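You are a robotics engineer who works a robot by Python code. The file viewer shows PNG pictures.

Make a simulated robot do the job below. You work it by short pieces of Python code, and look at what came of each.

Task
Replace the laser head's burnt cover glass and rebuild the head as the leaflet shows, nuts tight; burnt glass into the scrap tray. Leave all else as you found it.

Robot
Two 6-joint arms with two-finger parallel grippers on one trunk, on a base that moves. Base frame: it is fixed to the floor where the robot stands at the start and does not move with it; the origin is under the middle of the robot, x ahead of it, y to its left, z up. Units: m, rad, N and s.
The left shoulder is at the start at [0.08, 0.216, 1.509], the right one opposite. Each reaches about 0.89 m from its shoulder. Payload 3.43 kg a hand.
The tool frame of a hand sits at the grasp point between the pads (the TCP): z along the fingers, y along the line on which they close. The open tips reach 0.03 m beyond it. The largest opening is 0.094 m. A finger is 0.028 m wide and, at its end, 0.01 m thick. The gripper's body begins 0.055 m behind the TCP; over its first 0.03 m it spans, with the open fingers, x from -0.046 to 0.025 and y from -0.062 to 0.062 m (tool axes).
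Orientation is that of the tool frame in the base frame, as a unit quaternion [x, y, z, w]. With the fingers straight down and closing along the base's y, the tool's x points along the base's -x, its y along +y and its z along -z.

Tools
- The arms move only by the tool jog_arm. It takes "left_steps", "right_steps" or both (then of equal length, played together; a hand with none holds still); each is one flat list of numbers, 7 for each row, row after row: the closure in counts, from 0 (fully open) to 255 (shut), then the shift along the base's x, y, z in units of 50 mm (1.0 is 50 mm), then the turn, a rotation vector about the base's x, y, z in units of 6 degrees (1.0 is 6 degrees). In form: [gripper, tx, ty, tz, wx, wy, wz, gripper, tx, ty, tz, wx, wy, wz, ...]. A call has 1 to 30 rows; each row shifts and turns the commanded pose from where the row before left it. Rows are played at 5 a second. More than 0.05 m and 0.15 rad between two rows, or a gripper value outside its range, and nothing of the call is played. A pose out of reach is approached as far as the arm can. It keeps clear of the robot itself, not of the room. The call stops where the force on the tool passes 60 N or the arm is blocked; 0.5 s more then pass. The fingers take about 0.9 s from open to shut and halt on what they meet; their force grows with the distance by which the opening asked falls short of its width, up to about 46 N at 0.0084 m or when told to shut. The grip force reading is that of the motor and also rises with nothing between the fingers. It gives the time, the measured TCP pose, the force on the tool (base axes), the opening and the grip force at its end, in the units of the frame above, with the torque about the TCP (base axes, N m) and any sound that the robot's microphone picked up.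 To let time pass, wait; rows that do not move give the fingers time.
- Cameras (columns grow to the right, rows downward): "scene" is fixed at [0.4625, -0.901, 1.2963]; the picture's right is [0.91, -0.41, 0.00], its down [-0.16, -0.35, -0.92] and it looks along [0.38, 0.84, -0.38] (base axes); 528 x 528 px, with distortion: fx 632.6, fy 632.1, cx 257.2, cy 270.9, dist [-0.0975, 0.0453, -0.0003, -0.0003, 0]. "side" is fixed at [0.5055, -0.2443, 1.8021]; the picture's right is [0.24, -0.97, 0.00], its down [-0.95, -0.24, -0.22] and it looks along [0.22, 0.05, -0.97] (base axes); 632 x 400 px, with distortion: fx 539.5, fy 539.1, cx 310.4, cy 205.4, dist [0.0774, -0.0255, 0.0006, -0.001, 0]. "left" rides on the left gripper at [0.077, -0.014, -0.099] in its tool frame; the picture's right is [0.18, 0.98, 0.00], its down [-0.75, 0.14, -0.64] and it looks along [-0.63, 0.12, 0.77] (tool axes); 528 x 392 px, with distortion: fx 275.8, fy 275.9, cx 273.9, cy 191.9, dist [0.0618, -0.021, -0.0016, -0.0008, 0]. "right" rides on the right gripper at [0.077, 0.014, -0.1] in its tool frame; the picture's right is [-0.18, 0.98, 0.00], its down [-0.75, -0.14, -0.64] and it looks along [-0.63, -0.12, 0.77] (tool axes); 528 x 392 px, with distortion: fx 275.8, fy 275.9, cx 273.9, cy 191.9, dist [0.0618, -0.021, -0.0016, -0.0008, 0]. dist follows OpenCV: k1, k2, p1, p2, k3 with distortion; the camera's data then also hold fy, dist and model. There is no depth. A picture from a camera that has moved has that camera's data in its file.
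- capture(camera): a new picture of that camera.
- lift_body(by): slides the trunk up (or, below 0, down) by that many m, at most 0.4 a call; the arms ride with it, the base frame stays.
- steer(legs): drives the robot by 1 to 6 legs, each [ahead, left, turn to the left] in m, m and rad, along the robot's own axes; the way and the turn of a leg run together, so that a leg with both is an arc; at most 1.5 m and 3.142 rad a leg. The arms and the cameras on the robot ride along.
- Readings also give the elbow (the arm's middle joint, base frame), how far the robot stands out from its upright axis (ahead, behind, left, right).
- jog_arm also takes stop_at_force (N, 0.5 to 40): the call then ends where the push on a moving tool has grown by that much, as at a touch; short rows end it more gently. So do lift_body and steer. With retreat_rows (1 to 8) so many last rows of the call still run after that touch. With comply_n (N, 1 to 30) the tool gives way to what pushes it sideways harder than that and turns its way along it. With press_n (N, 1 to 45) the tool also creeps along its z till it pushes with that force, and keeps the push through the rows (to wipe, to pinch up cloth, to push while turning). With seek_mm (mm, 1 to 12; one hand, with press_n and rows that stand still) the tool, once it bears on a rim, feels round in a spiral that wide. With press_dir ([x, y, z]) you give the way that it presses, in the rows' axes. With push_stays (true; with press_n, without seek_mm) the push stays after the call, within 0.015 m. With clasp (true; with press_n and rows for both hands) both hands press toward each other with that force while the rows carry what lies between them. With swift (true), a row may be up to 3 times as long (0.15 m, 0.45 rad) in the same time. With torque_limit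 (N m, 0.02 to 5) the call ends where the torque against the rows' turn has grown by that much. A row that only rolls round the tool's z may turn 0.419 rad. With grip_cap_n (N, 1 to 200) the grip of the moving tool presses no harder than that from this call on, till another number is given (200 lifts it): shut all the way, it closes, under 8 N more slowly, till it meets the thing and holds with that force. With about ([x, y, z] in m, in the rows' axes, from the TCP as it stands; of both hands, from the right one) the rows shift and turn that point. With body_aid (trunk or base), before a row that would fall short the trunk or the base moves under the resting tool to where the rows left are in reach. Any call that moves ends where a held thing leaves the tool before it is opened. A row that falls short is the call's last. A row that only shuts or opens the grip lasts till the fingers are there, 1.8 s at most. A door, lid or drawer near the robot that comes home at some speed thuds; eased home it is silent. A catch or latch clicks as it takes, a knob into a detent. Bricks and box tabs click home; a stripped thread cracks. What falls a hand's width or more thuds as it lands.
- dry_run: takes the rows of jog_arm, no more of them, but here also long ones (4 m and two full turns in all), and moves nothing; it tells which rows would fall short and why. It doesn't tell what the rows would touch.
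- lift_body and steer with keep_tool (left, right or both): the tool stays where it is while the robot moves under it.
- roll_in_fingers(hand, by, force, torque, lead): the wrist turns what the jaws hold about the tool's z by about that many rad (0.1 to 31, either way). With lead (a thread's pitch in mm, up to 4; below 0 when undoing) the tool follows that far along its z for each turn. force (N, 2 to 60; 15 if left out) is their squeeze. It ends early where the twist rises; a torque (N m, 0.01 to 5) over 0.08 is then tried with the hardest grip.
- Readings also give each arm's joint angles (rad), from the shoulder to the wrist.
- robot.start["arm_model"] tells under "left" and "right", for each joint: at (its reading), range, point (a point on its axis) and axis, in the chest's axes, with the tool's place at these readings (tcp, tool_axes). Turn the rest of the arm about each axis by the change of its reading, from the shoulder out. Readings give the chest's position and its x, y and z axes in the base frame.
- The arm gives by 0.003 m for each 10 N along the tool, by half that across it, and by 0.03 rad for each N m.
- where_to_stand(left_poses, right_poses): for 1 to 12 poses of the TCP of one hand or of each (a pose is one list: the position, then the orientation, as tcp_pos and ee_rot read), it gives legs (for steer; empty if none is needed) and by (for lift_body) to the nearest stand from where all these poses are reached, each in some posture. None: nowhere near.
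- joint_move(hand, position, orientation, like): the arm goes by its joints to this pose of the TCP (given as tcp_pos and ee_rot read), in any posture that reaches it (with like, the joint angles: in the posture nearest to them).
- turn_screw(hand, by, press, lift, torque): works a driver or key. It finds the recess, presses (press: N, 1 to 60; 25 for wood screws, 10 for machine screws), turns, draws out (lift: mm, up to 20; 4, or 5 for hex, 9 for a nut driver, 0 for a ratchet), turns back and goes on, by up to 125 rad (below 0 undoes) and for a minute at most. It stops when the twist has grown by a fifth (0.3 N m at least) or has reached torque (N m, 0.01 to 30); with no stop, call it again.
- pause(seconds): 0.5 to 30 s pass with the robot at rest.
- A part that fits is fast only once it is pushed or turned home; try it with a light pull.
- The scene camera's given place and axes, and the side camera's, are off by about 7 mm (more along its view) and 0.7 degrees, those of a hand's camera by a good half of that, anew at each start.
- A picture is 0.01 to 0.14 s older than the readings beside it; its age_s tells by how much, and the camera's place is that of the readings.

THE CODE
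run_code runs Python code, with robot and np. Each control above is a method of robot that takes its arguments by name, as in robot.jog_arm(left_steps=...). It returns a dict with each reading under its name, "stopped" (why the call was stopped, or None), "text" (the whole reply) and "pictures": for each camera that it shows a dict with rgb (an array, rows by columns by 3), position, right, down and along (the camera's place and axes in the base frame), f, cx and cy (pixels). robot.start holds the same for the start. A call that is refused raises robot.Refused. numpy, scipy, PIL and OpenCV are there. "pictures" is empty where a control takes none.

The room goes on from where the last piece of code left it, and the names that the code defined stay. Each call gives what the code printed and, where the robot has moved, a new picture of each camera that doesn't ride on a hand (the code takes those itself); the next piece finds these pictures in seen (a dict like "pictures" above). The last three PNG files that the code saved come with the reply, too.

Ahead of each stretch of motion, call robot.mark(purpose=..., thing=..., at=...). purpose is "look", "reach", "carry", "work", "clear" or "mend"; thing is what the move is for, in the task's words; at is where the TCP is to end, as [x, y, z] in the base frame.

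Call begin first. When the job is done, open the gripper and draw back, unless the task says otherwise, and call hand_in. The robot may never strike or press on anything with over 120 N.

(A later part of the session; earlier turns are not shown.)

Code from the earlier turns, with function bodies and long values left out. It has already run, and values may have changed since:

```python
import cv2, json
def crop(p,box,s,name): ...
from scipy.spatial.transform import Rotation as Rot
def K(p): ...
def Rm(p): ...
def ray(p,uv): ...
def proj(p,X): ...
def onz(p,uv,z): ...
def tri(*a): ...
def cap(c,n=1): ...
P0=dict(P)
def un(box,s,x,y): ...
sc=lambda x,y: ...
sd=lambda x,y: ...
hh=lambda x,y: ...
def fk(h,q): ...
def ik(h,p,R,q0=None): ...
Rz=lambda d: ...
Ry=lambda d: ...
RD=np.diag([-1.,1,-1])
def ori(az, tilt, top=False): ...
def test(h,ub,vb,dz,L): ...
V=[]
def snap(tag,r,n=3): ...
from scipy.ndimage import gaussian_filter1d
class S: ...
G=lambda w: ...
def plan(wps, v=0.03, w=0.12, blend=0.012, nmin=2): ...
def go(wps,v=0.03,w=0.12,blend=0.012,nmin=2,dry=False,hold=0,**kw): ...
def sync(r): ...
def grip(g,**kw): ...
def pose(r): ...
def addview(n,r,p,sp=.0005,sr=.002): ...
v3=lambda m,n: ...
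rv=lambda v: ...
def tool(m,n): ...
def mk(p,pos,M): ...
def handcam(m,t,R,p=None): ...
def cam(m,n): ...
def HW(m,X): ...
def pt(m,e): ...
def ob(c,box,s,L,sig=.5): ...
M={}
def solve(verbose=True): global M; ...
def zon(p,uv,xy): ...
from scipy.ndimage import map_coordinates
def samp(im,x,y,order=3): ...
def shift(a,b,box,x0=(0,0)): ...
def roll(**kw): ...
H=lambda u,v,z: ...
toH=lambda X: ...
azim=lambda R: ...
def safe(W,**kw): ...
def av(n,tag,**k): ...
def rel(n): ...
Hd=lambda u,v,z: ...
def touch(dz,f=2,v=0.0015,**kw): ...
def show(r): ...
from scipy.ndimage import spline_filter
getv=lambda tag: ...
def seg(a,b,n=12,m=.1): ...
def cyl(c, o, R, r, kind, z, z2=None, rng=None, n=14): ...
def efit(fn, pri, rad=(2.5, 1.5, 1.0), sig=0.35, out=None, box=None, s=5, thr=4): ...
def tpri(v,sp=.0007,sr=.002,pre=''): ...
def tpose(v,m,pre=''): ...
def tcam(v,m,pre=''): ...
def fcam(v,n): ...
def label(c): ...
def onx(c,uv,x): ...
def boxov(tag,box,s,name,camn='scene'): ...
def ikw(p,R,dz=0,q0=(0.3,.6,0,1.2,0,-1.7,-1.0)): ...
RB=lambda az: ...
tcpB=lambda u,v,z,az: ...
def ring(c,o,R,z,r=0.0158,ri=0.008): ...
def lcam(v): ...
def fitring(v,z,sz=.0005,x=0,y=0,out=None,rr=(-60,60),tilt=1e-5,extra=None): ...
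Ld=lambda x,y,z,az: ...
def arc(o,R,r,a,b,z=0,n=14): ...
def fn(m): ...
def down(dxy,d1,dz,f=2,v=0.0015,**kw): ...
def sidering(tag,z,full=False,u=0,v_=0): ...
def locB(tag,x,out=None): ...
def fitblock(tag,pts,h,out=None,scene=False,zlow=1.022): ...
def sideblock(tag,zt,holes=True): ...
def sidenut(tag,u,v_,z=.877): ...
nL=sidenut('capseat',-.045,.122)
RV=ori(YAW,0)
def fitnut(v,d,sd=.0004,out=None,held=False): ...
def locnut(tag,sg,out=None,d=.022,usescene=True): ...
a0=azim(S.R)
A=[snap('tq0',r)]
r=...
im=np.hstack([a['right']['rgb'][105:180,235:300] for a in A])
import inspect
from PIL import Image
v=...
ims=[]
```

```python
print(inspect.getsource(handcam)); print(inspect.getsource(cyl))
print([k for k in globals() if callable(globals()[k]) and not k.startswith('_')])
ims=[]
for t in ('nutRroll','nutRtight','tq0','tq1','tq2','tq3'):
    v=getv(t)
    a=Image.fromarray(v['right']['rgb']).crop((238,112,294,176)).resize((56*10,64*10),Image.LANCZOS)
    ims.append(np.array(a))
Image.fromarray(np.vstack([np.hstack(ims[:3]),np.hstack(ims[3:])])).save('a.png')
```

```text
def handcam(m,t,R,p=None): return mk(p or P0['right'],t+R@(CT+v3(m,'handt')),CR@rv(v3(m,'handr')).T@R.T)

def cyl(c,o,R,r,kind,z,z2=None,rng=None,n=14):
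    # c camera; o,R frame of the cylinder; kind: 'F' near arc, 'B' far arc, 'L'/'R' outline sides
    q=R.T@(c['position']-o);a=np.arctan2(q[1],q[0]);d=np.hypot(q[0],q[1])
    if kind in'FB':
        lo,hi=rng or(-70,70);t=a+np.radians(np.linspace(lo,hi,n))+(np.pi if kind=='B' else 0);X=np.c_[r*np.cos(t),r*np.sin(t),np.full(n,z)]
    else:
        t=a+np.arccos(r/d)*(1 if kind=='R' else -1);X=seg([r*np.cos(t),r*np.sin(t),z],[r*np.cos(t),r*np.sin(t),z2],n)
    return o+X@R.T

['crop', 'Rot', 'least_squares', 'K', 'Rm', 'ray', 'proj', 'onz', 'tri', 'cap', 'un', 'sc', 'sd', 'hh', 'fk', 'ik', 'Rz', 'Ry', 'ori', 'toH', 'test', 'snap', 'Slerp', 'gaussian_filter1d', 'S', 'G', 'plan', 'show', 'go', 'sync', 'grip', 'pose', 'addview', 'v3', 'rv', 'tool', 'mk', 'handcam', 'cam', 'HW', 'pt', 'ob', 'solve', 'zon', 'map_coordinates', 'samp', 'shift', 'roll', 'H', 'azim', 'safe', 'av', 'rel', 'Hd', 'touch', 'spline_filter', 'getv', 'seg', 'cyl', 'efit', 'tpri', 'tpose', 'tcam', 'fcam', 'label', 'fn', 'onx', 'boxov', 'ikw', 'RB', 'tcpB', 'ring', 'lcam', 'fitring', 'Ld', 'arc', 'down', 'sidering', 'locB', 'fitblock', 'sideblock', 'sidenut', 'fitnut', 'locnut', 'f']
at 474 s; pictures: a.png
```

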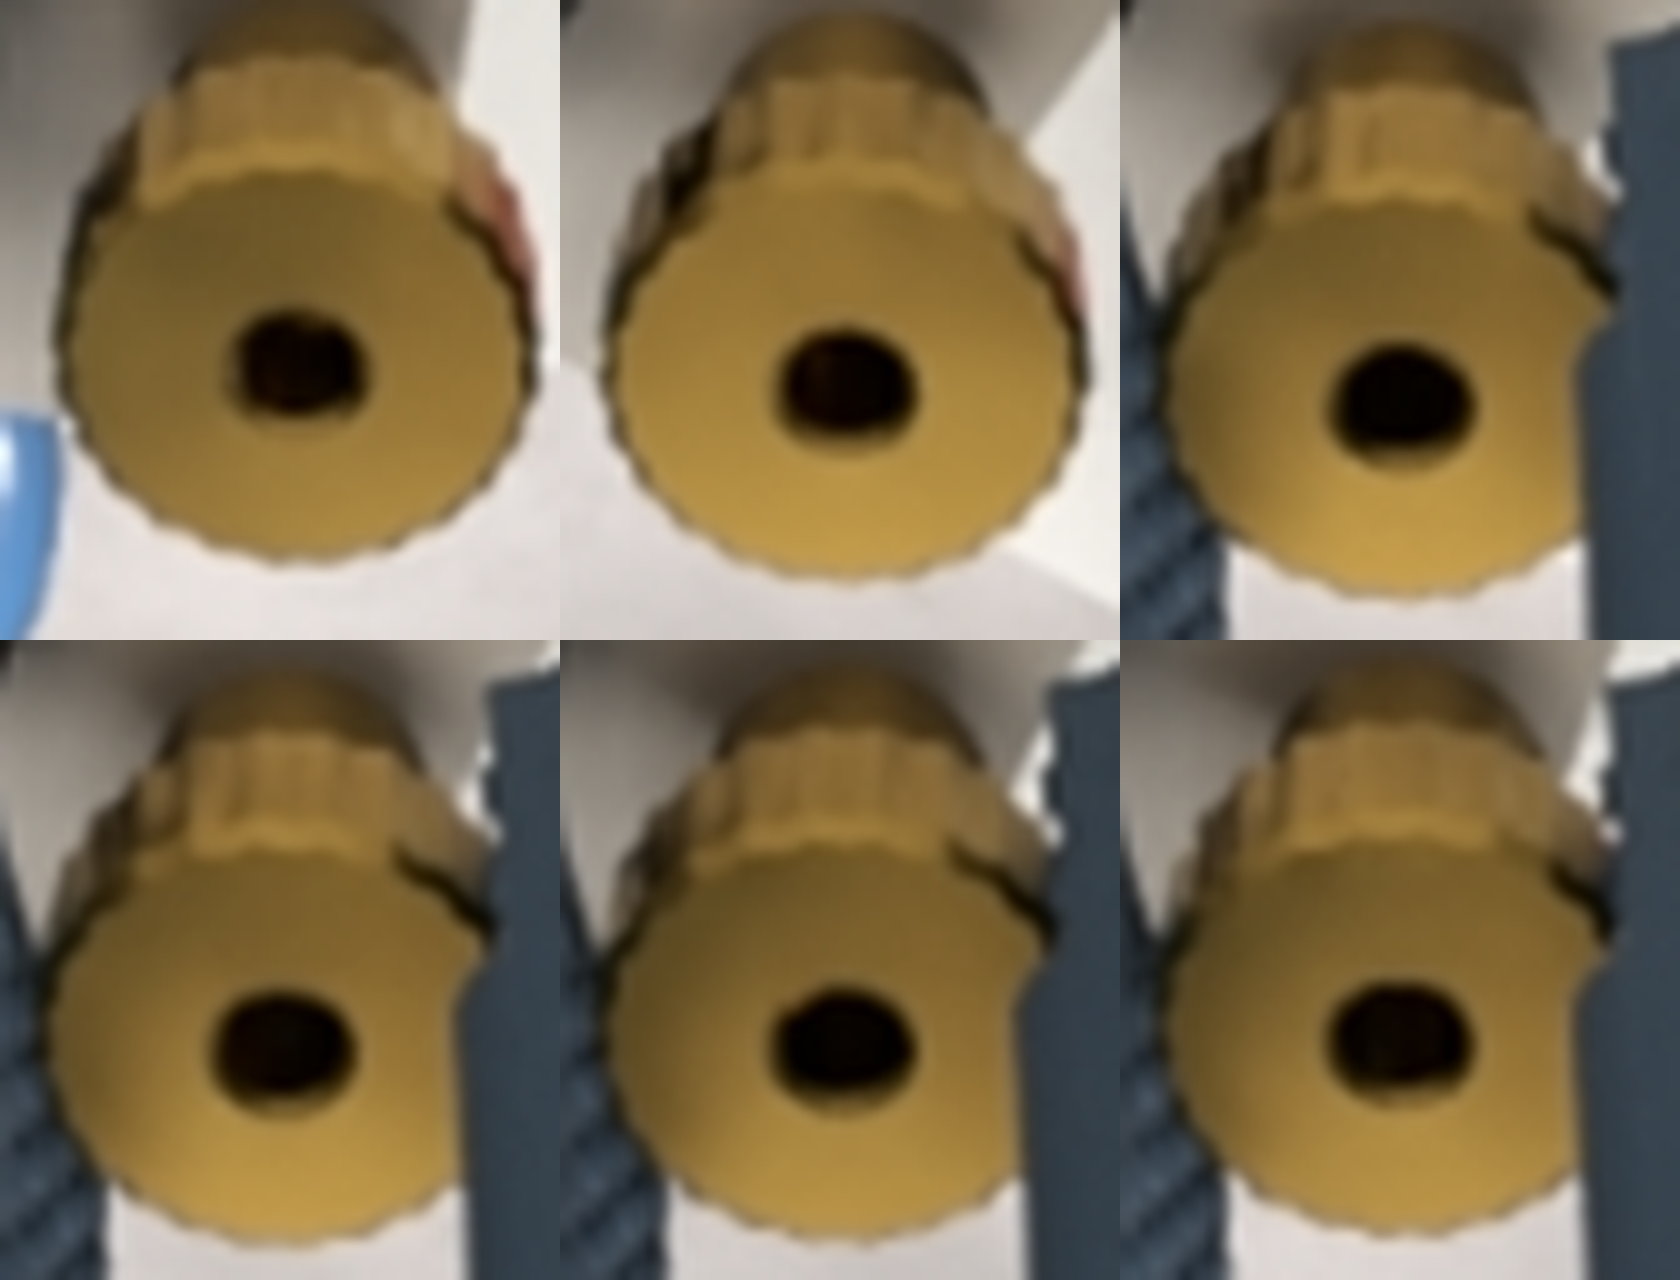

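```python
import matplotlib
rowsI=[];prof=[]
ang=np.radians(np.arange(-45,45,0.25))
for t in ('tq0','tq1','tq2','tq3'):
    v=getv(t);m=fitnut(v,0.022,held=True)
    c=handcam(M,np.zeros(3),RD,v['right']);o=np.array([m['x'],m['y'],-m['d']]);q=c['position']-o;a0=np.arctan2(q[1],q[0])
    g=spline_filter(v['right']['rgb'].astype(float).mean(-1))
    I=[]
    for z in np.linspace(-.003,-.010,15):
        X=o+np.c_[.013*np.cos(a0+ang),.013*np.sin(a0+ang),np.full(len(ang),z)]
        Q=proj(c,X);I.append(map_coordinates(g,[Q[:,1],Q[:,0]],order=3,prefilter=False))
    p=np.mean(I,0);p=p-gaussian_filter1d(p,20);prof.append(p)
    rowsI.append(np.tile(np.clip(128+p*15,0,255),(25,1)))
Image.fromarray(np.vstack(rowsI).astype(np.uint8)).resize((1440,400),Image.NEAREST).save('a.png')
for p in prof:
    ns=np.arange(12,80);F=np.array([(p*np.hanning(len(p))*np.exp(-1j*n*ang)).sum() for n in ns]);k=np.abs(F).argmax();print(ns[k],[ (n,round(abs(F[n-12])),round(float(np.degrees(np.angle(F[n-12]))/n),2)) for n in (24,28,30,32,36,40)])
```

```text
rms 0.22 n 45 / 48 x 0.0006~0.0003; y -0.0000~0.0001; d 0.0222~0.0005; r 0.0124~0.0001; ri 0.0037~0.0001; rs 0.0085~0.0002; ax -0.0070~0.0066; ay 0.0001~0.0020
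rms 0.2 n 46 / 48 x 0.0009~0.0003; y -0.0000~0.0001; d 0.0222~0.0005; r 0.0126~0.0001; ri 0.0038~0.0001; rs 0.0085~0.0001; ax -0.0012~0.0061; ay 0.0001~0.0020
rms 0.21 n 46 / 48 x 0.0007~0.0003; y -0.0000~0.0001; d 0.0222~0.0004; r 0.0125~0.0001; ri 0.0037~0.0001; rs 0.0085~0.0001; ax -0.0046~0.0056; ay 0.0005~0.0021
rms 0.26 n 46 / 48 x 0.0003~0.0003; y -0.0001~0.0001; d 0.0222~0.0004; r 0.0125~0.0001; ri 0.0038~0.0001; rs 0.0085~0.0001; ax -0.0021~0.0060; ay 0.0004~0.0020
28 [(24, 245, 0.05), (28, 331, -2.9), (30, 308, -3.6), (32, 207, -4.23), (36, 110, 3.46), (40, 84, 2.59)]
28 [(24, 162, -5.02), (28, 398, -5.89), (30, 329, -5.89), (32, 200, 5.45), (36, 66, -4.35), (40, 70, -4.25)]
28 [(24, 124, 5.47), (28, 261, 4.93), (30, 206, 4.13), (32, 132, 3.27), (36, 55, 3.5), (40, 65, 3.86)]
32 [(24, 173, 6.98), (28, 110, 2.28), (30, 167, 0.1), (32, 194, -0.84), (36, 61, -2.74), (40, 28, 3.43)]
at 474 s; pictures: a.png
```

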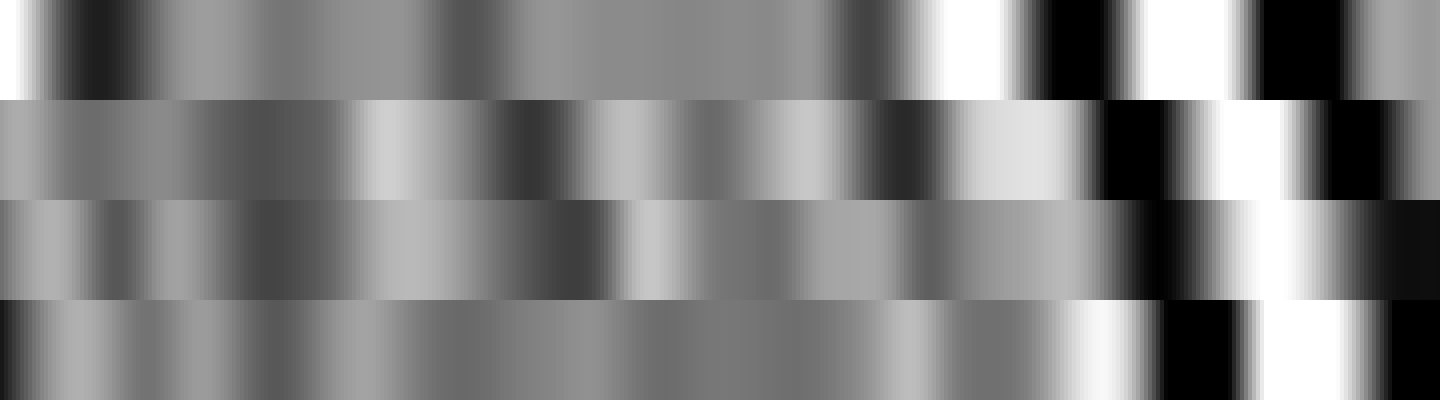

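```python
for t in ('rollR1','rollR2','rollL','rollL2','nutRon','nutRroll','nutRtight'):
    r=getv(t)['r'];print('==',t)
    print('\n'.join(l for l in r['text'].split('\n') if not l.startswith(('left','chest','stands','robot x','trunk','right_elbow'))))
```

```text
== rollR1
time_s: 28.6
right_tcp_pos: [0.7226, -0.1977, 1.1107]
right_ee_rot: [-0.106, 0.994, 0.0, 0.001]
right_contact_force: [0.1, 0.2, 0.7]
right_mean force: [-0.29, 0.15, -0.92]
right_wrist_torque: [0.02, 0.01, -0.01]
right_width: 0.0401
right_grip_force: 0.1
right_joint angles: [0.318, 0.71, 0.0, 1.161, 0.0, -1.871, -0.18]
fingers rolled: -6.283
strokes: 4
== rollR2
time_s: 86.2
right_tcp_pos: [0.7234, -0.1968, 1.1177]
right_ee_rot: [0.973, -0.232, -0.004, 0.006]
right_contact_force: [-1.3, 0.5, -1.2]
right_wrist_torque: [-0.03, -0.01, -0.01]
right_width: 0.0252
right_grip_force: 12.5
right_joint angles: [0.312, 0.724, 0.0, 1.155, -0.01, -1.89, -2.639]
fingers rolled: -21.293
strokes: 8
stopped: it has come off its thread and is still held
== rollL
time_s: 167.1
right_tcp_pos: [0.7106, -0.1363, 1.1138]
right_ee_rot: [0.972, -0.234, 0.008, 0.002]
right_contact_force: [0.1, -0.3, -0.5]
right_mean force: [-1.07, -0.44, -1.63]
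right_wrist_torque: [-0.02, -0.05, 0.02]
right_width: 0.0393
right_grip_force: 0.2
right_joint angles: [0.208, 0.682, 0.0, 1.223, -0.009, -1.895, -2.529]
fingers rolled: -24.435
strokes: 9
== rollL2
time_s: 179.5
right_tcp_pos: [0.7094, -0.1374, 1.1192]
right_ee_rot: [0.972, -0.234, 0.003, 0.002]
right_contact_force: [-0.7, 0.8, -0.9]
right_wrist_torque: [0.0, 0.03, 0.01]
right_width: 0.0254
right_grip_force: 12.4
right_joint angles: [0.206, 0.686, 0.0, 1.234, -0.007, -1.913, -2.529]
fingers rolled: -3.142
strokes: 2
stopped: it has come off its thread and is still held
== nutRon
time_s: 376.5
right_tcp_pos: [0.7246, -0.1975, 1.1132]
right_ee_rot: [-0.11, 0.994, -0.001, -0.002]
right_contact_force: [0.7, -2.1, -2.0]
right_wrist_torque: [-0.05, 0.03, -0.02]
right_width: 0.025
right_grip_force: 13.1
right_joint angles: [0.314, 0.719, 0.0, 1.154, -0.003, -1.874, -0.185]
right joints allow a turn about the tool's z of: [3.142, -2.793]
stopped in row 11 (right hand): the force on the tool changed by as much as was asked; the commanded pose now lies on the row's line, as far along as the tool got
== nutRroll
time_s: 433.9
right_tcp_pos: [0.7236, -0.1971, 1.1108]
right_ee_rot: [0.962, 0.274, -0.003, -0.004]
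right_contact_force: [0.0, 0.2, 0.4]
right_mean force: [0.57, 0.17, -0.27]
right_wrist_torque: [0.01, 0.03, 0.0]
right_width: 0.0393
right_grip_force: 0.1
right_joint angles: [0.319, 0.716, 0.0, 1.152, 0.009, -1.874, 2.621]
fingers rolled: 24.784
strokes: 9
== nutRtight
time_s: 468.6
right_tcp_pos: [0.7244, -0.1979, 1.1112]
right_ee_rot: [0.883, 0.469, -0.001, -0.003]
right_contact_force: [0.2, 0.0, -0.2]
right_mean force: [-0.39, 0.09, 0.64]
right_wrist_torque: [-0.02, 0.03, 0.0]
right_width: 0.0391
right_grip_force: 0.1
right_joint angles: [0.319, 0.714, 0.0, 1.152, 0.005, -1.871, 2.199]
fingers rolled: 9.006
strokes: 6
at 474 s; pictures: none, as the robot has not moved
```

```python
import linecache
tags=('nutRroll','nutRtight','tq0','tq1','tq2','tq3')
ps=[P0['scene']]+[getv(t)['scene'] for t in tags]+[cap('scene',8)]
ims=[np.array(Image.fromarray(np.clip(p['rgb'][192:224,196:224].astype(float)*1.7,0,255).astype(np.uint8)).resize((28*16,32*16),Image.NEAREST)) for p in ps]
Image.fromarray(np.vstack([np.hstack(ims[:4]),np.hstack(ims[4:])])).save('a.png')
np.set_printoptions(linewidth=200)
for p in ps: print(np.round(p['rgb'][202:207,200:221,0].astype(float).mean(0)).astype(int))
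```

```text
[ 42  49  64  76  87  90  96  85  82  85  89  87  91 100 102 110 115 118 122 124 147]
[40 55 65 73 90 93 97 98 93 85 86 82 79 73 68 62 63 60 57 56 56]
[ 42  53  68  80  98  94  94  96  97  94  94  97 101 101 105 106 105  99  93  97 121]
[28 41 59 74 94 92 94 95 97 93 92 91 87 84 73 64 54 33 56 62 59]
[29 44 65 77 97 96 94 96 97 95 94 88 78 78 67 56 50 64 61 58 57]
[38 47 58 65 68 71 69 75 70 67 67 71 68 58 41 43 58 59 57 58 58]
[ 44  57  69  88  86 100 103  97  88  86  74  63  61  46  43  59  56  55  58  59  60]
[ 45  56  69  88  86 100 103  97  88  86  75  63  62  46  43  58  57  55  58  59  60]
at 474 s; pictures: a.png
```

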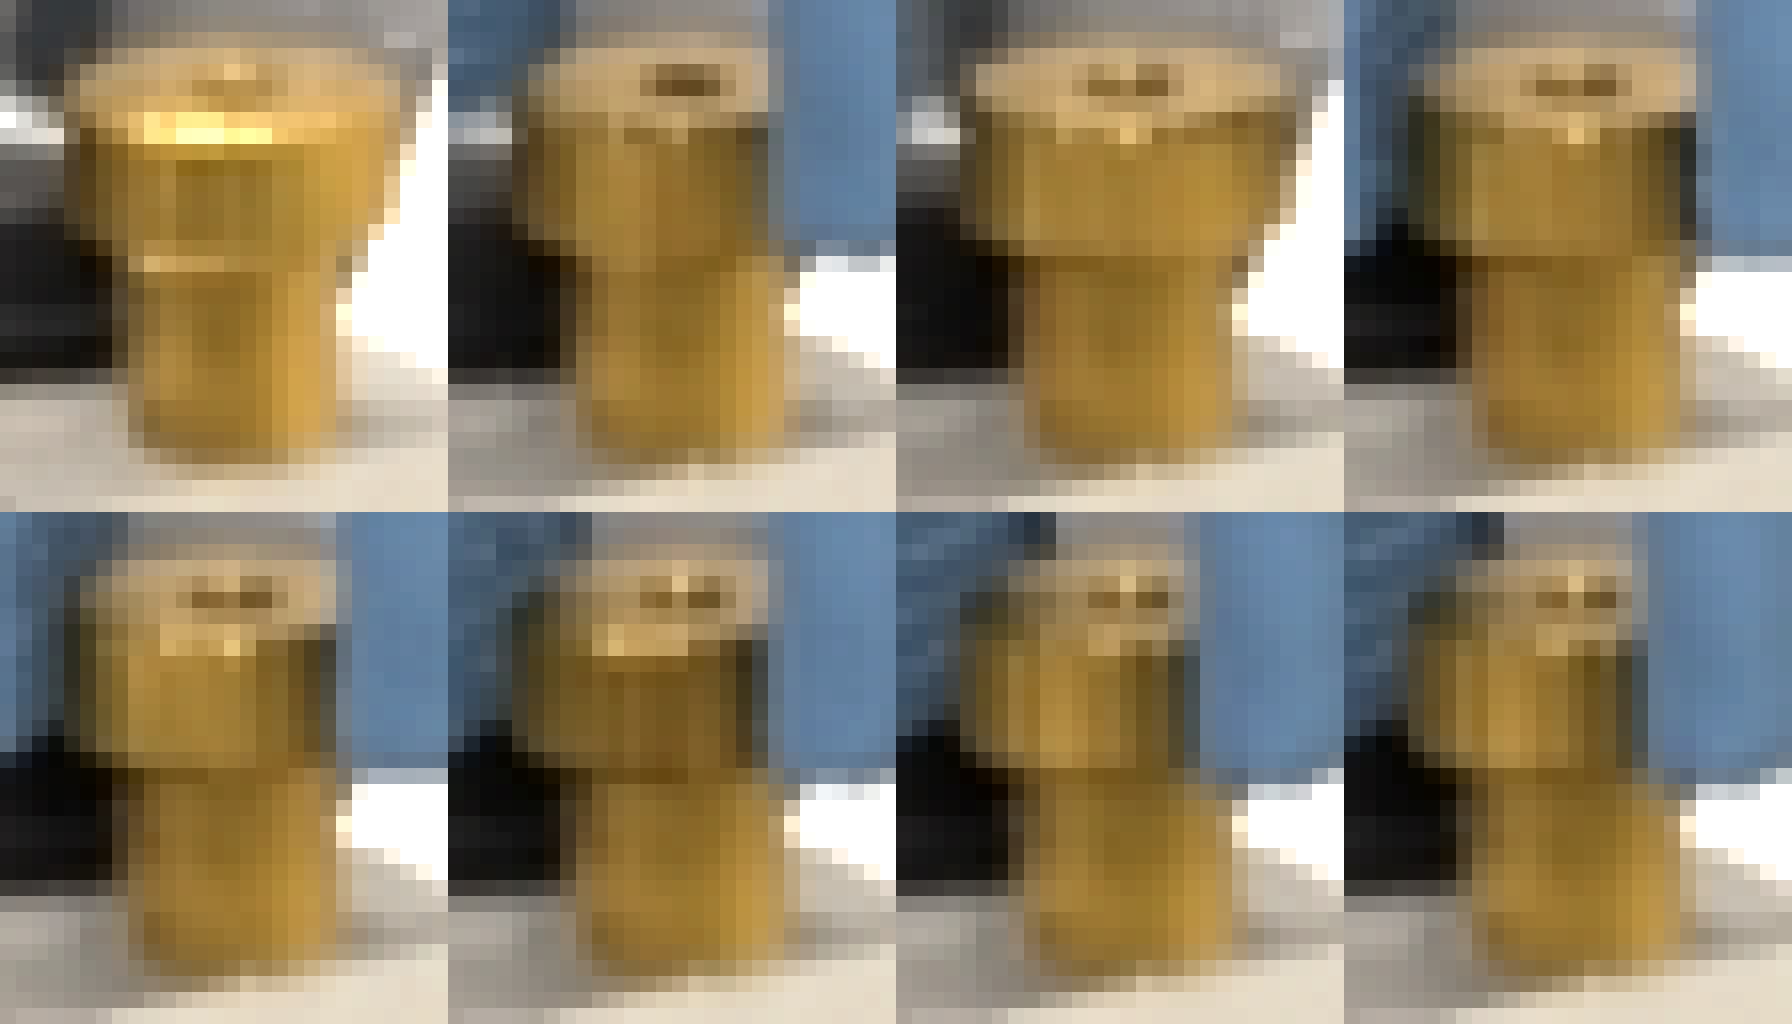

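```python
ang=np.radians(np.arange(-50,50,0.5));canvas=np.full((1200,1400,3),255,np.uint8)
for i,t in enumerate(('nutRgrip','nutRhover','nutRon','nutRroll','nutRtight','tq0','tq1','tq2','tq3')):
    v=getv(t);m=fitnut(v,0.022 if t not in('nutRroll','nutRtight') else .0237,held=True)
    c=handcam(M,np.zeros(3),RD,v['right']);o=np.array([m['x'],m['y'],-m['d']]);q=c['position']-o;a0=np.arctan2(q[1],q[0])+np.pi
    g=(v['right']['rgb'][...,2].astype(float)/255)**2.2
    rs=np.linspace(.0113,.0139,40)
    I=[]
    for r_ in rs:
        X=o+np.c_[r_*np.cos(a0+ang),r_*np.sin(a0+ang),np.zeros(len(ang))]
        Q=proj(c,X);I.append(map_coordinates(g,[Q[:,1],Q[:,0]],order=1))
    I=np.array(I);fr=((I[-1]-I)/(I[-1]-I[0]+1e-6)).mean(0)*2.6
    p=fr-gaussian_filter1d(fr,12)
    ns=np.arange(12,80);F=np.array([(p*np.hanning(len(p))*np.exp(-1j*n*ang)).sum() for n in ns])/50;k=np.abs(F).argmax();print('   ',t,ns[k],[ (n,round(abs(F[n-12]),3),round(float(np.degrees(np.angle(F[n-12]))/n),2)) for n in (24,28,30,32,36,40)])
    cv2.polylines(canvas,[np.c_[np.arange(len(p))*7,70+i*130-np.clip(p,-.2,.2)*400].astype(np.int32)],False,(0,0,0),2);cv2.putText(canvas,t,(5,30+i*130),0,.8,(255,0,0),2)
Image.fromarray(canvas).save('a.png')
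```

```text
rms 0.26 n 48 / 48 x -0.0007~0.0003; y 0.0000~0.0001; d 0.0222~0.0005; r 0.0123~0.0001; ri 0.0038~0.0001; rs 0.0082~0.0001; ax -0.0140~0.0055; ay 0.0002~0.0020
    nutRgrip 12 [(24, np.float64(0.136), 3.46), (28, np.float64(0.075), -3.58), (30, np.float64(0.084), -0.46), (32, np.float64(0.065), 2.27), (36, np.float64(0.064), -2.5), (40, np.float64(0.056), 2.45)]
rms 0.28 n 42 / 48 x -0.0006~0.0003; y 0.0000~0.0001; d 0.0222~0.0005; r 0.0128~0.0001; ri 0.0038~0.0001; rs 0.0082~0.0001; ax -0.0052~0.0063; ay 0.0001~0.0020
    nutRhover 27 [(24, np.float64(0.88), -5.24), (28, np.float64(1.242), 6.01), (30, np.float64(1.018), 4.23), (32, np.float64(1.103), 2.43), (36, np.float64(1.15), 0.7), (40, np.float64(0.422), -1.99)]
rms 0.34 n 40 / 48 x -0.0010~0.0003; y 0.0001~0.0001; d 0.0222~0.0005; r 0.0129~0.0001; ri 0.0037~0.0001; rs 0.0080~0.0002; ax -0.0033~0.0067; ay 0.0004~0.0020
    nutRon 69 [(24, np.float64(0.884), 3.67), (28, np.float64(0.756), -2.22), (30, np.float64(1.102), -1.57), (32, np.float64(0.987), -1.17), (36, np.float64(0.605), 4.88), (40, np.float64(1.056), 4.33)]
rms 0.31 n 47 / 48 x -0.0008~0.0003; y 0.0012~0.0001; d 0.0239~0.0005; r 0.0127~0.0001; ri 0.0033~0.0001; rs 0.0080~0.0002; ax -0.0010~0.0061; ay 0.0002~0.0020
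    nutRroll 24 [(24, np.float64(0.095), 5.94), (28, np.float64(0.026), 5.25), (30, np.float64(0.003), -3.25), (32, np.float64(0.006), -2.38), (36, np.float64(0.01), 4.36), (40, np.float64(0.011), 3.44)]
rms 0.19 n 48 / 48 x 0.0005~0.0003; y 0.0002~0.0001; d 0.0239~0.0005; r 0.0126~0.0001; ri 0.0036~0.0001; rs 0.0083~0.0001; ax 0.0002~0.0057; ay 0.0003~0.0020
    nutRtight 23 [(24, np.float64(0.082), -2.01), (28, np.float64(0.016), -1.26), (30, np.float64(0.003), 3.94), (32, np.float64(0.007), 5.13), (36, np.float64(0.007), 4.85), (40, np.float64(0.001), -4.41)]
rms 0.22 n 45 / 48 x 0.0006~0.0003; y -0.0000~0.0001; d 0.0222~0.0005; r 0.0124~0.0001; ri 0.0037~0.0001; rs 0.0085~0.0002; ax -0.0070~0.0066; ay 0.0001~0.0020
    tq0 25 [(24, np.float64(0.077), -2.85), (28, np.float64(0.036), -1.43), (30, np.float64(0.017), 3.63), (32, np.float64(0.029), 4.82), (36, np.float64(0.008), -0.67), (40, np.float64(0.011), 3.34)]
rms 0.2 n 46 / 48 x 0.0009~0.0003; y -0.0000~0.0001; d 0.0222~0.0005; r 0.0126~0.0001; ri 0.0038~0.0001; rs 0.0085~0.0001; ax -0.0012~0.0061; ay 0.0001~0.0020
    tq1 23 [(24, np.float64(0.195), -6.09), (28, np.float64(0.084), 1.75), (30, np.float64(0.093), 4.53), (32, np.float64(0.069), -4.18), (36, np.float64(0.067), 1.44), (40, np.float64(0.068), -2.85)]
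rms 0.21 n 46 / 48 x 0.0007~0.0003; y -0.0000~0.0001; d 0.0222~0.0004; r 0.0125~0.0001; ri 0.0037~0.0001; rs 0.0085~0.0001; ax -0.0046~0.0056; ay 0.0005~0.0021
    tq2 12 [(24, np.float64(0.078), 5.22), (28, np.float64(0.096), -4.51), (30, np.float64(0.063), -1.47), (32, np.float64(0.069), 2.11), (36, np.float64(0.057), -3.53), (40, np.float64(0.068), 1.75)]
rms 0.26 n 46 / 48 x 0.0003~0.0003; y -0.0001~0.0001; d 0.0222~0.0004; r 0.0125~0.0001; ri 0.0038~0.0001; rs 0.0085~0.0001; ax -0.0021~0.0060; ay 0.0004~0.0020
    tq3 23 [(24, np.float64(0.155), 4.21), (28, np.float64(0.032), -1.6), (30, np.float64(0.06), 1.07), (32, np.float64(0.069), 3.29), (36, np.float64(0.06), -2.37), (40, np.float64(0.046), 2.48)]
at 474 s; pictures: a.png
```

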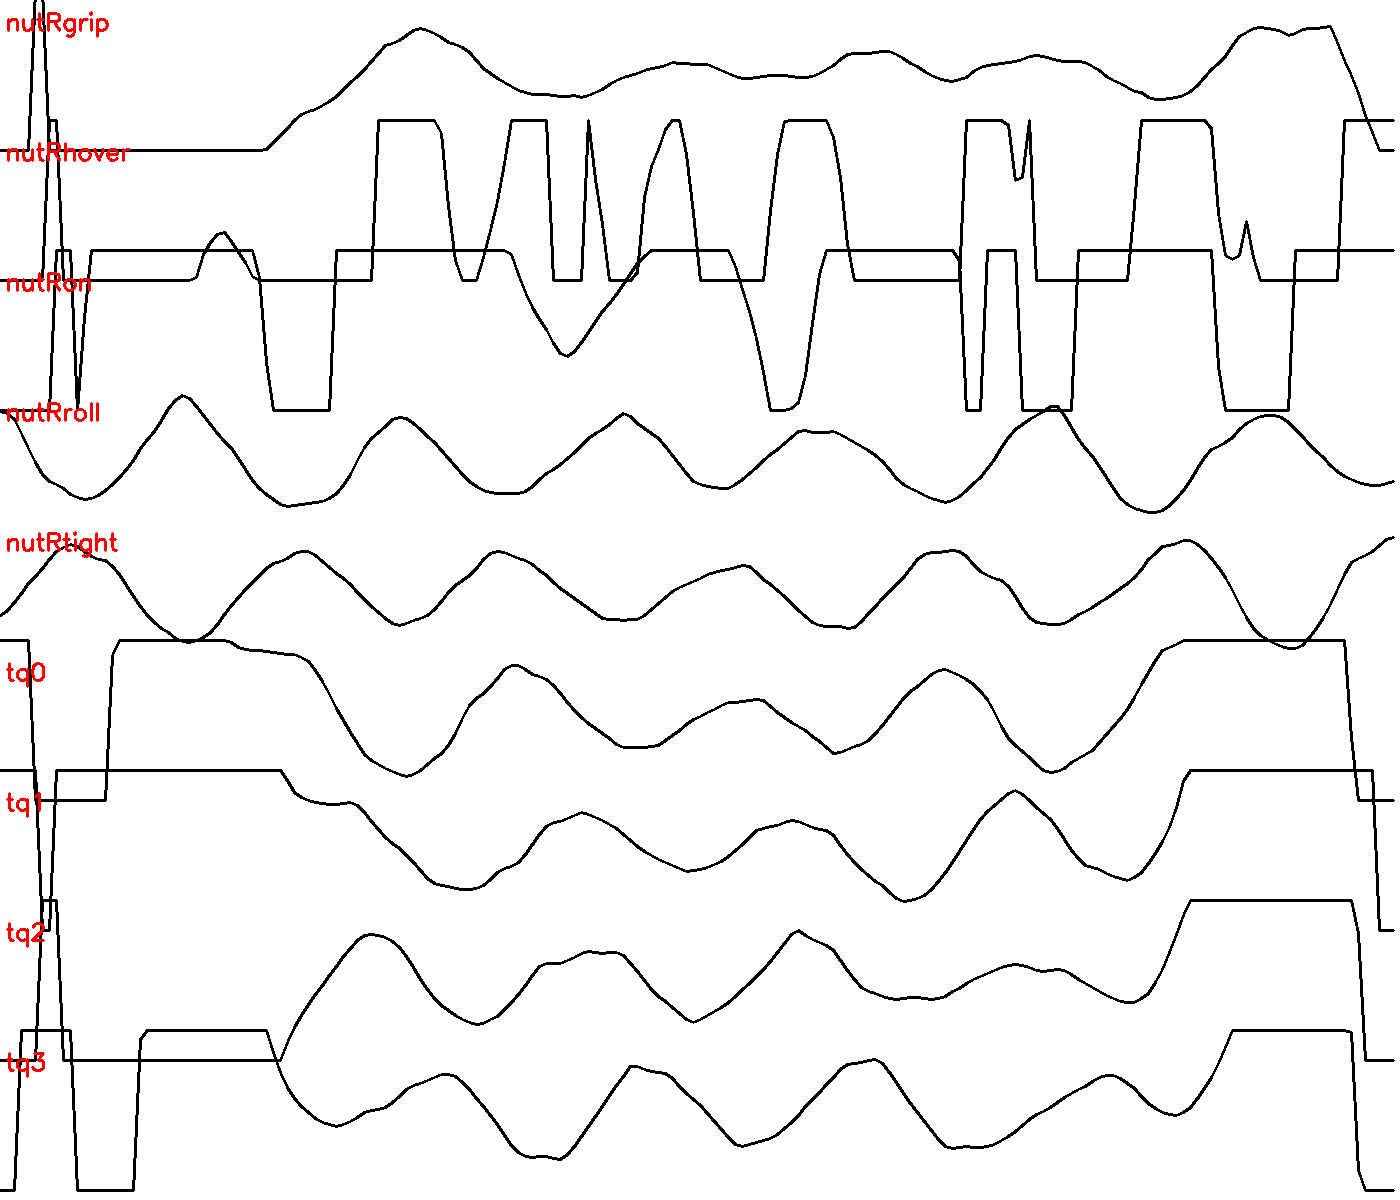

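```python
import io,contextlib
def knurl(t,d=.022,half=30):
    v=getv(t)
    with contextlib.redirect_stdout(io.StringIO()): m=fitnut(v,d,held=True)
    c=handcam(M,np.zeros(3),RD,v['right']);o=np.array([m['x'],m['y'],-m['d']]);q=c['position']-o;a0=np.arctan2(q[1],q[0])+np.pi
    an=a0+np.radians(np.arange(-21,30,0.5))
    g=(v['right']['rgb'][...,2].astype(float)/255)**2.2;I=[]
    for r_ in np.linspace(.0113,.0139,40):
        Q=proj(c,o+np.c_[r_*np.cos(an),r_*np.sin(an),np.zeros(len(an))]);I.append(map_coordinates(g,[Q[:,1],Q[:,0]],order=1))
    I=np.array(I);fr=((I[-1]-I)/(I[-1]-I[0]+1e-6)).mean(0)*2.6
    az=azim(Rot.from_quat(v['r']['right_ee_rot']).as_matrix());w=an+np.radians(az);x=an-an.mean()
    A=np.c_[np.cos(24*w),np.sin(24*w),np.ones(len(w)),x,x*x];k=np.linalg.lstsq(A,fr,rcond=None)[0]
    ph=np.degrees(np.arctan2(k[1],k[0]))/24%15
    print(t,'az %.1f nut angle mod 15: %.1f amp %.3f res %.3f'%(az,ph,np.hypot(*k[:2]),(fr-A@k).std()),v['r']['right_wrist_torque'],v['r']['right_width']);return ph
knurl('nutRroll',.0237);knurl('nutRtight',.0237)
for t in('tq0','tq1','tq2','tq3'):knurl(t)
robot.mark(purpose='work',thing='right nut',at=list(H(0,-.031,1.109)))
for k in (4,5):
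    r=go([(S.p,Rz(-11)@S.R,255)],w=0.06,hold=2,torque_limit=0.6);snap(f'tq{k}',r);knurl(f'tq{k}')
    if r['stopped']: print(r['stopped']);break
```

```text
nutRroll az -148.2 nut angle mod 15: 13.7 amp 0.098 res 0.028 [0.01, 0.03, 0.0] 0.0393
nutRtight az -124.1 nut angle mod 15: 0.4 amp 0.090 res 0.027 [-0.02, 0.03, 0.0] 0.0391
tq0 az -124.1 nut angle mod 15: 0.6 amp 0.105 res 0.035 [0.04, 0.07, 0.03] 0.0248
tq1 az -128.5 nut angle mod 15: 0.4 amp 0.097 res 0.041 [0.04, -0.03, 0.26] 0.0247
tq2 az -133.2 nut angle mod 15: 11.3 amp 0.077 res 0.026 [-0.01, 0.0, 0.33] 0.0247
tq3 az -138.4 nut angle mod 15: 10.1 amp 0.118 res 0.032 [0.17, 0.21, 0.23] 0.0242
t 475.9 H [-0.0009 -0.0307  1.1089] errH mm [-2.1  1.1 -0.8] rot err [-0.03  0.11  0.54] F [-0.8, 0.49, -0.3] T [0.06, 0.04, 0.17] w 0.0244 gf 46.0 stop  trunk 0.0
tq4 az -149.5 nut angle mod 15: 9.7 amp 0.093 res 0.031 [0.06, 0.04, 0.17] 0.0244
t 478.0 H [-0.0013 -0.0308  1.1089] errH mm [-2.4  1.1 -0.8] rot err [0.19 0.26 0.86] F [-0.97, 0.55, -0.27] T [-0.24, -0.01, 0.3] w 0.0248 gf 45.6 stop  trunk 0.0
tq5 az -160.2 nut angle mod 15: 6.6 amp 0.129 res 0.039 [-0.24, -0.01, 0.3] 0.0248
at 478 s; pictures: scene, side
```

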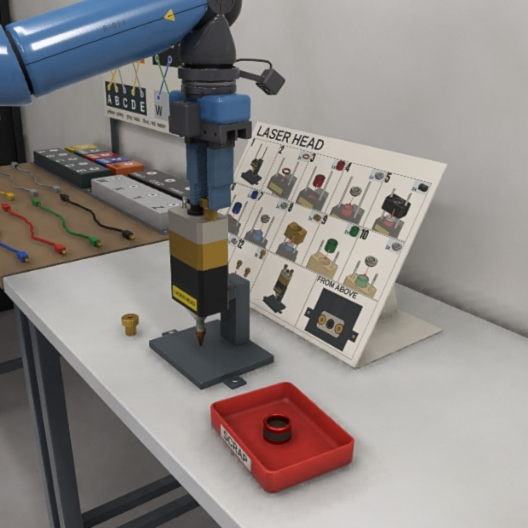

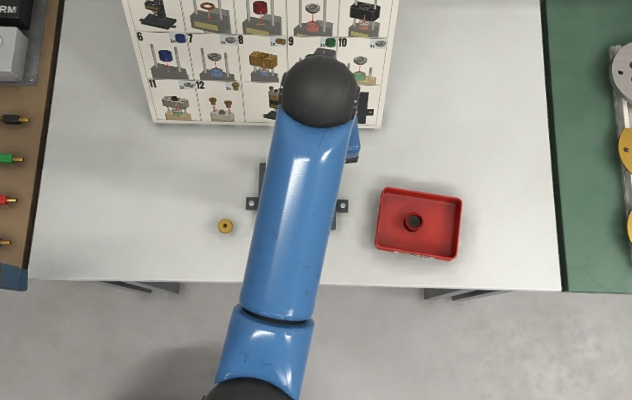

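```python
r=robot.pause(seconds=0.5);show(r)
for t in ('atR','rollR1','atL','rollL'):
    v=getv(t);print(t,toH(np.array(v['r']['right_tcp_pos'])))
crop(getv('tq5')['right'],(170,20,410,200),5,'a.png')
crop(getv('nutRtight')['scene'],(170,130,260,230),9,'b.png')
crop(getv('atR')['right'],(120,20,460,250),4,'c.png')
```

```text
t 478.5 H [-0.0013 -0.0308  1.1089] errH mm [-2.4  1.1 -0.8] rot err [0.19 0.26 0.63] F [-1.52, -0.12, 0.16] T [-0.25, -0.02, 0.21] w 0.0248 gf 45.8 stop  trunk 0.0
atR [ 0.0014 -0.0312  1.1086]
rollR1 [-0.0005 -0.0312  1.1107]
atL [0.0004 0.0299 1.1093]
rollL [0.0012 0.0313 1.1138]
at 479 s; pictures: scene, side, a.png, b.png, c.png
```

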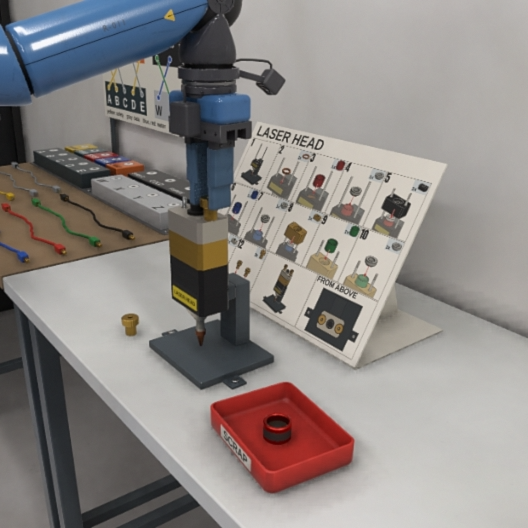

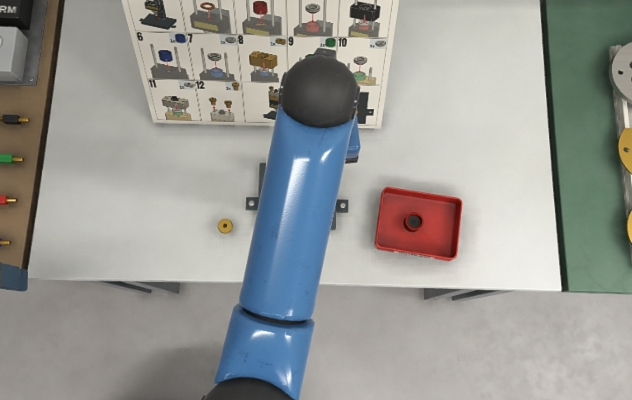

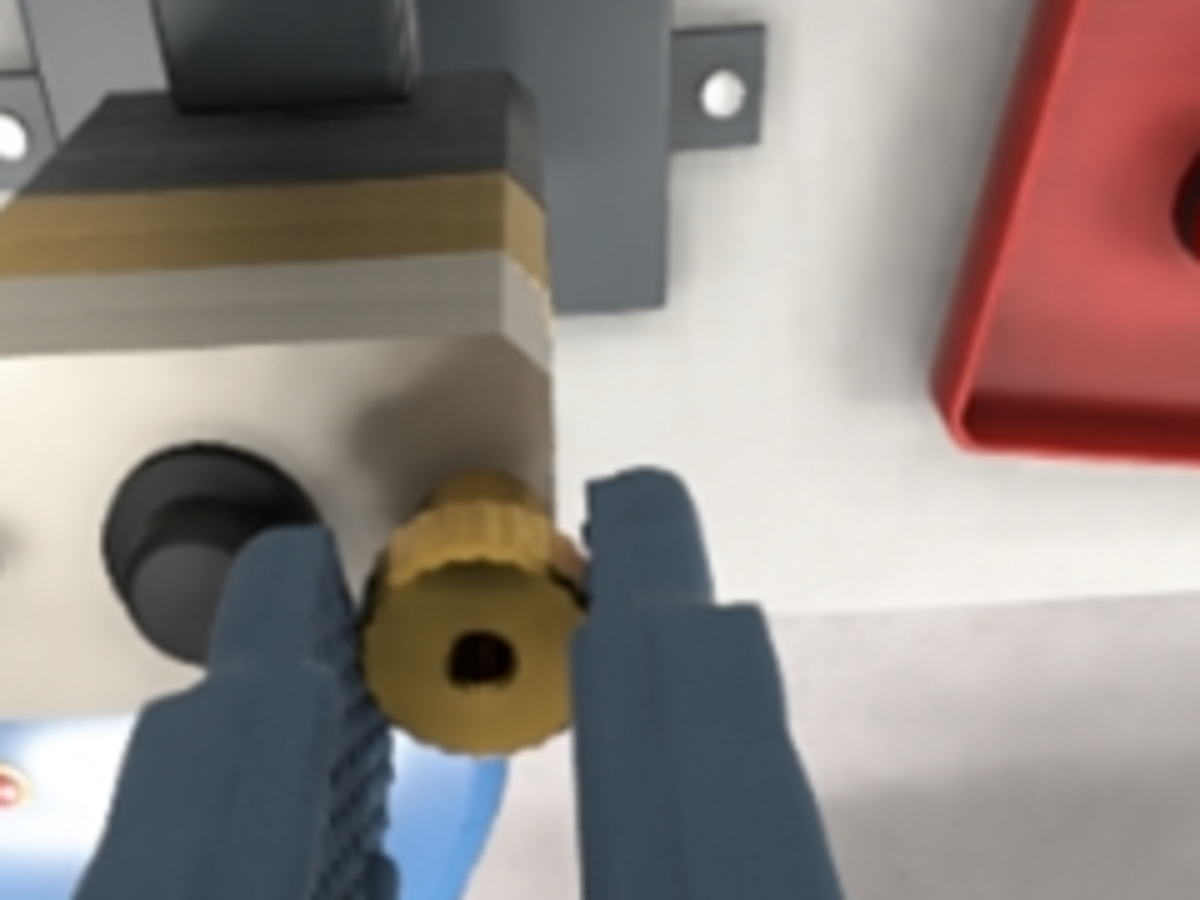

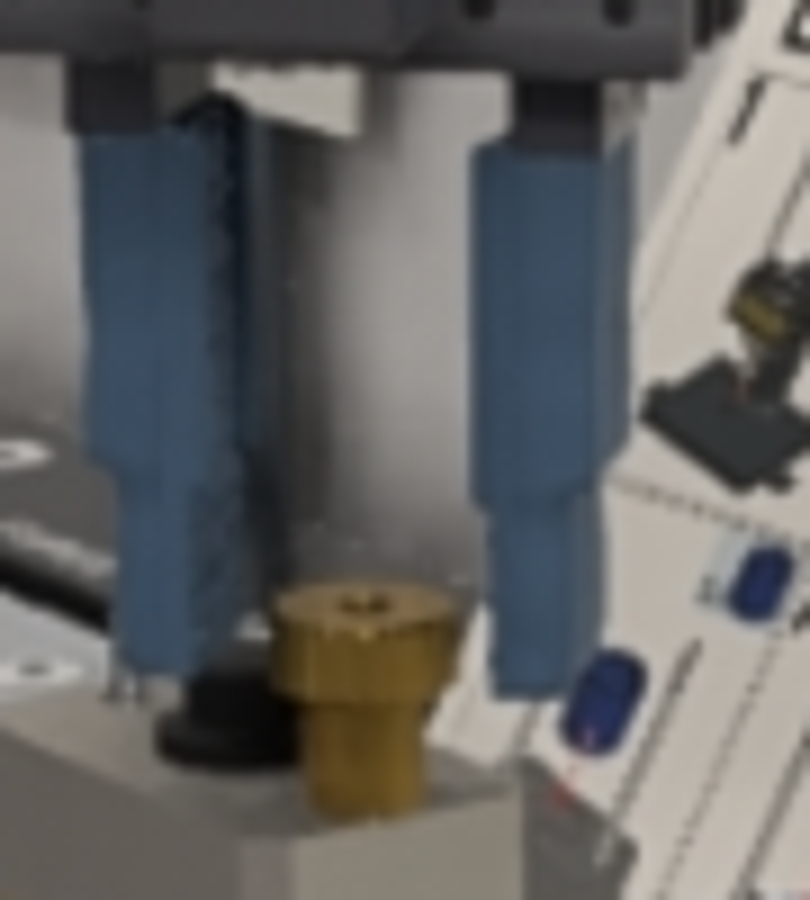

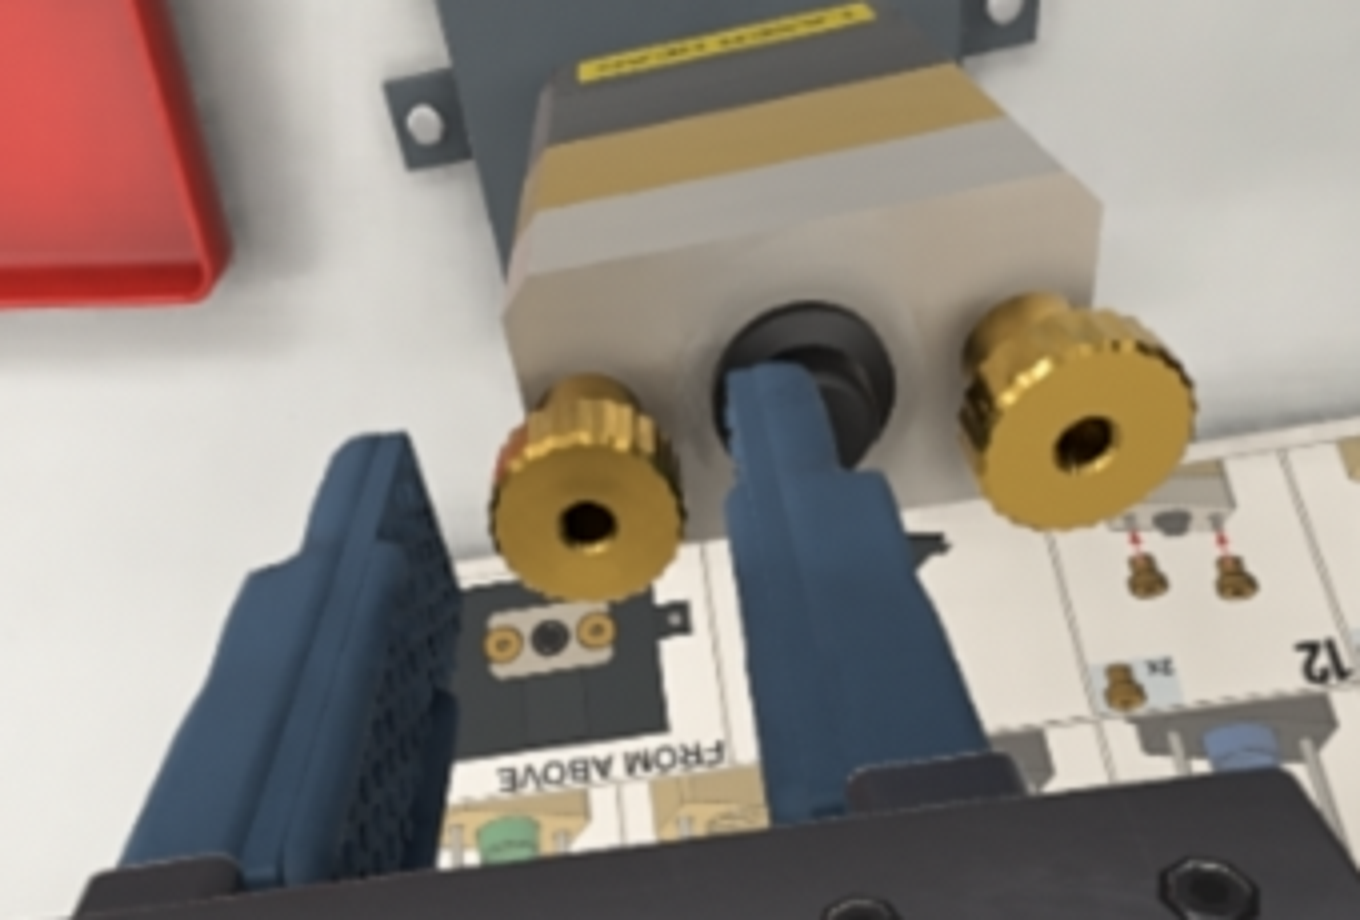

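```python
robot.mark(purpose='clear',thing='right nut',at=list(H(0,-.031,1.14)))
r=grip(G(0.040))
print(toH(S.p),toH(np.array(r['right_tcp_pos'])))
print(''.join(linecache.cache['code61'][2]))
```

```text
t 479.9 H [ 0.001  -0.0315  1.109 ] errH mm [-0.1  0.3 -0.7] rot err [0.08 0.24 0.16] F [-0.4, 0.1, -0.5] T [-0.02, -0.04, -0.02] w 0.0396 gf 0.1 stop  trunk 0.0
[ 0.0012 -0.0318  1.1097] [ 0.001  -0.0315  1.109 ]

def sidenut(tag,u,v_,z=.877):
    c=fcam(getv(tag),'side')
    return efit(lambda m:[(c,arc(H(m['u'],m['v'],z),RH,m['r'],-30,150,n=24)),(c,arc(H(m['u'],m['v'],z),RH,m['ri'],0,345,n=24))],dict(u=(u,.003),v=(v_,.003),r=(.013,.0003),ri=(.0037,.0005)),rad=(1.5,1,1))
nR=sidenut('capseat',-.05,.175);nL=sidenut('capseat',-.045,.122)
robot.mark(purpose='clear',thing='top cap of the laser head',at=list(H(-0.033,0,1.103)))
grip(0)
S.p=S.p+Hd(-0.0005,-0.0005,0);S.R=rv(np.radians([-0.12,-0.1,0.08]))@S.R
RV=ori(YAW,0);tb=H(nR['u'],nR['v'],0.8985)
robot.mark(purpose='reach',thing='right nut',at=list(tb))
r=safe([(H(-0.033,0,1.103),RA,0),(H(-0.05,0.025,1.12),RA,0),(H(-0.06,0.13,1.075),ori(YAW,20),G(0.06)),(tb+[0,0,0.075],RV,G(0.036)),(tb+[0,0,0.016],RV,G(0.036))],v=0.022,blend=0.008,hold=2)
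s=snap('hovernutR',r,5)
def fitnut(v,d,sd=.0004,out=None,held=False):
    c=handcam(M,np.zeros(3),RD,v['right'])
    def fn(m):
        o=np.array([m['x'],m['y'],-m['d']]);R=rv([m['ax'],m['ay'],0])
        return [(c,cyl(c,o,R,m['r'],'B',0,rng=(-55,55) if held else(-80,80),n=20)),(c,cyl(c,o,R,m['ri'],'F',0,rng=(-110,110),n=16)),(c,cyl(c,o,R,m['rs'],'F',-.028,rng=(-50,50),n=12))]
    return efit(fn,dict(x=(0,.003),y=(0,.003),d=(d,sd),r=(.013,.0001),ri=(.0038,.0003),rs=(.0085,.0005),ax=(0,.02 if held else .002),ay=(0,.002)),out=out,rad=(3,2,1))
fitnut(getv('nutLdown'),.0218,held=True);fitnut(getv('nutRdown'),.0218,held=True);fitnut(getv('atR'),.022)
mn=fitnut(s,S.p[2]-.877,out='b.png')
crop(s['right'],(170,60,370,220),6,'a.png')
at 480 s; pictures: scene, side
```

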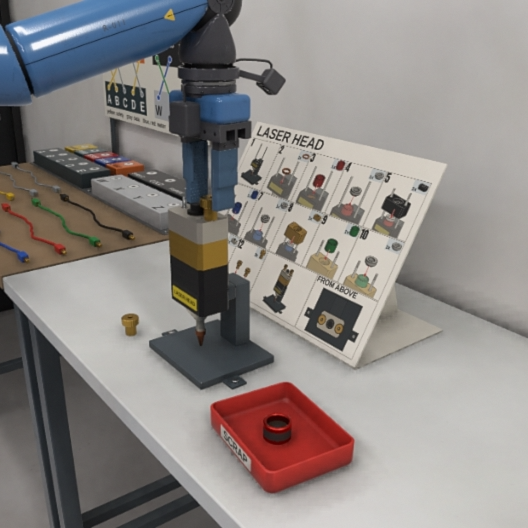

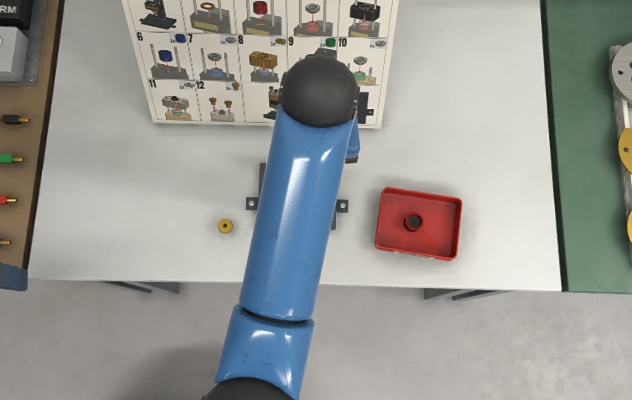

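```python
tb=H(nL['u'],nL['v'],0.8985);g_=G(0.036)
w1=[(H(0.001,-0.031,1.134),ori(-150,0),S.g),(H(0,0.04,1.143),ori(-85,0),S.g),(H(-0.02,0.128,1.115),ori(-15,0),g_),(H(-0.043,0.128,1.04),RV,g_),(tb+[0,0,0.075],RV,g_),(tb+[0,0,0.016],RV,g_)]
for w_ in(0.125,0.135,0.145):
    try:
        rows,_,_,_=plan(w1,0.028,w_,0.008,2);print(w_,len(rows),np.linalg.norm(rows[:,1:4],axis=1).max()*.05,np.linalg.norm(rows[:,4:],axis=1).max()*np.radians(6))
    except Exception as e: print(w_,repr(e))
```

```text
0.125 30 0.02874055203922119 0.12834535910102038
0.135 29 0.027943920080000885 0.13476234411790478
0.145 28 0.027352060307021687 0.1416729433668577
at 480 s; pictures: none, as the robot has not moved
```

```python
robot.mark(purpose='reach',thing='left nut',at=list(tb))
r=safe(w1,v=0.028,w=0.145,blend=0.008,hold=2)
s=snap('hovernutL',r,5)
mn=fitnut(s,r['right_tcp_pos'][2]-.877,out='b.png')
crop(s['right'],(170,60,370,220),6,'a.png')
```

```text
t 485.9 H [-0.0495  0.1243  0.9132] errH mm [-2.9  1.  -1.3] rot err [-0.22 -0.14 -0.06] F [0.71, 0.04, -0.12] T [-0.02, -0.01, 0.01] w 0.0368 gf 0.0 stop  trunk 0.0
rms 0.29 n 48 / 48 x 0.0023~0.0003; y -0.0015~0.0001; d 0.0363~0.0004; r 0.0127~0.0001; ri 0.0035~0.0001; rs 0.0101~0.0002; ax 0.0003~0.0020; ay 0.0005~0.0021
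at 486 s; pictures: scene, side, b.png, a.png
```

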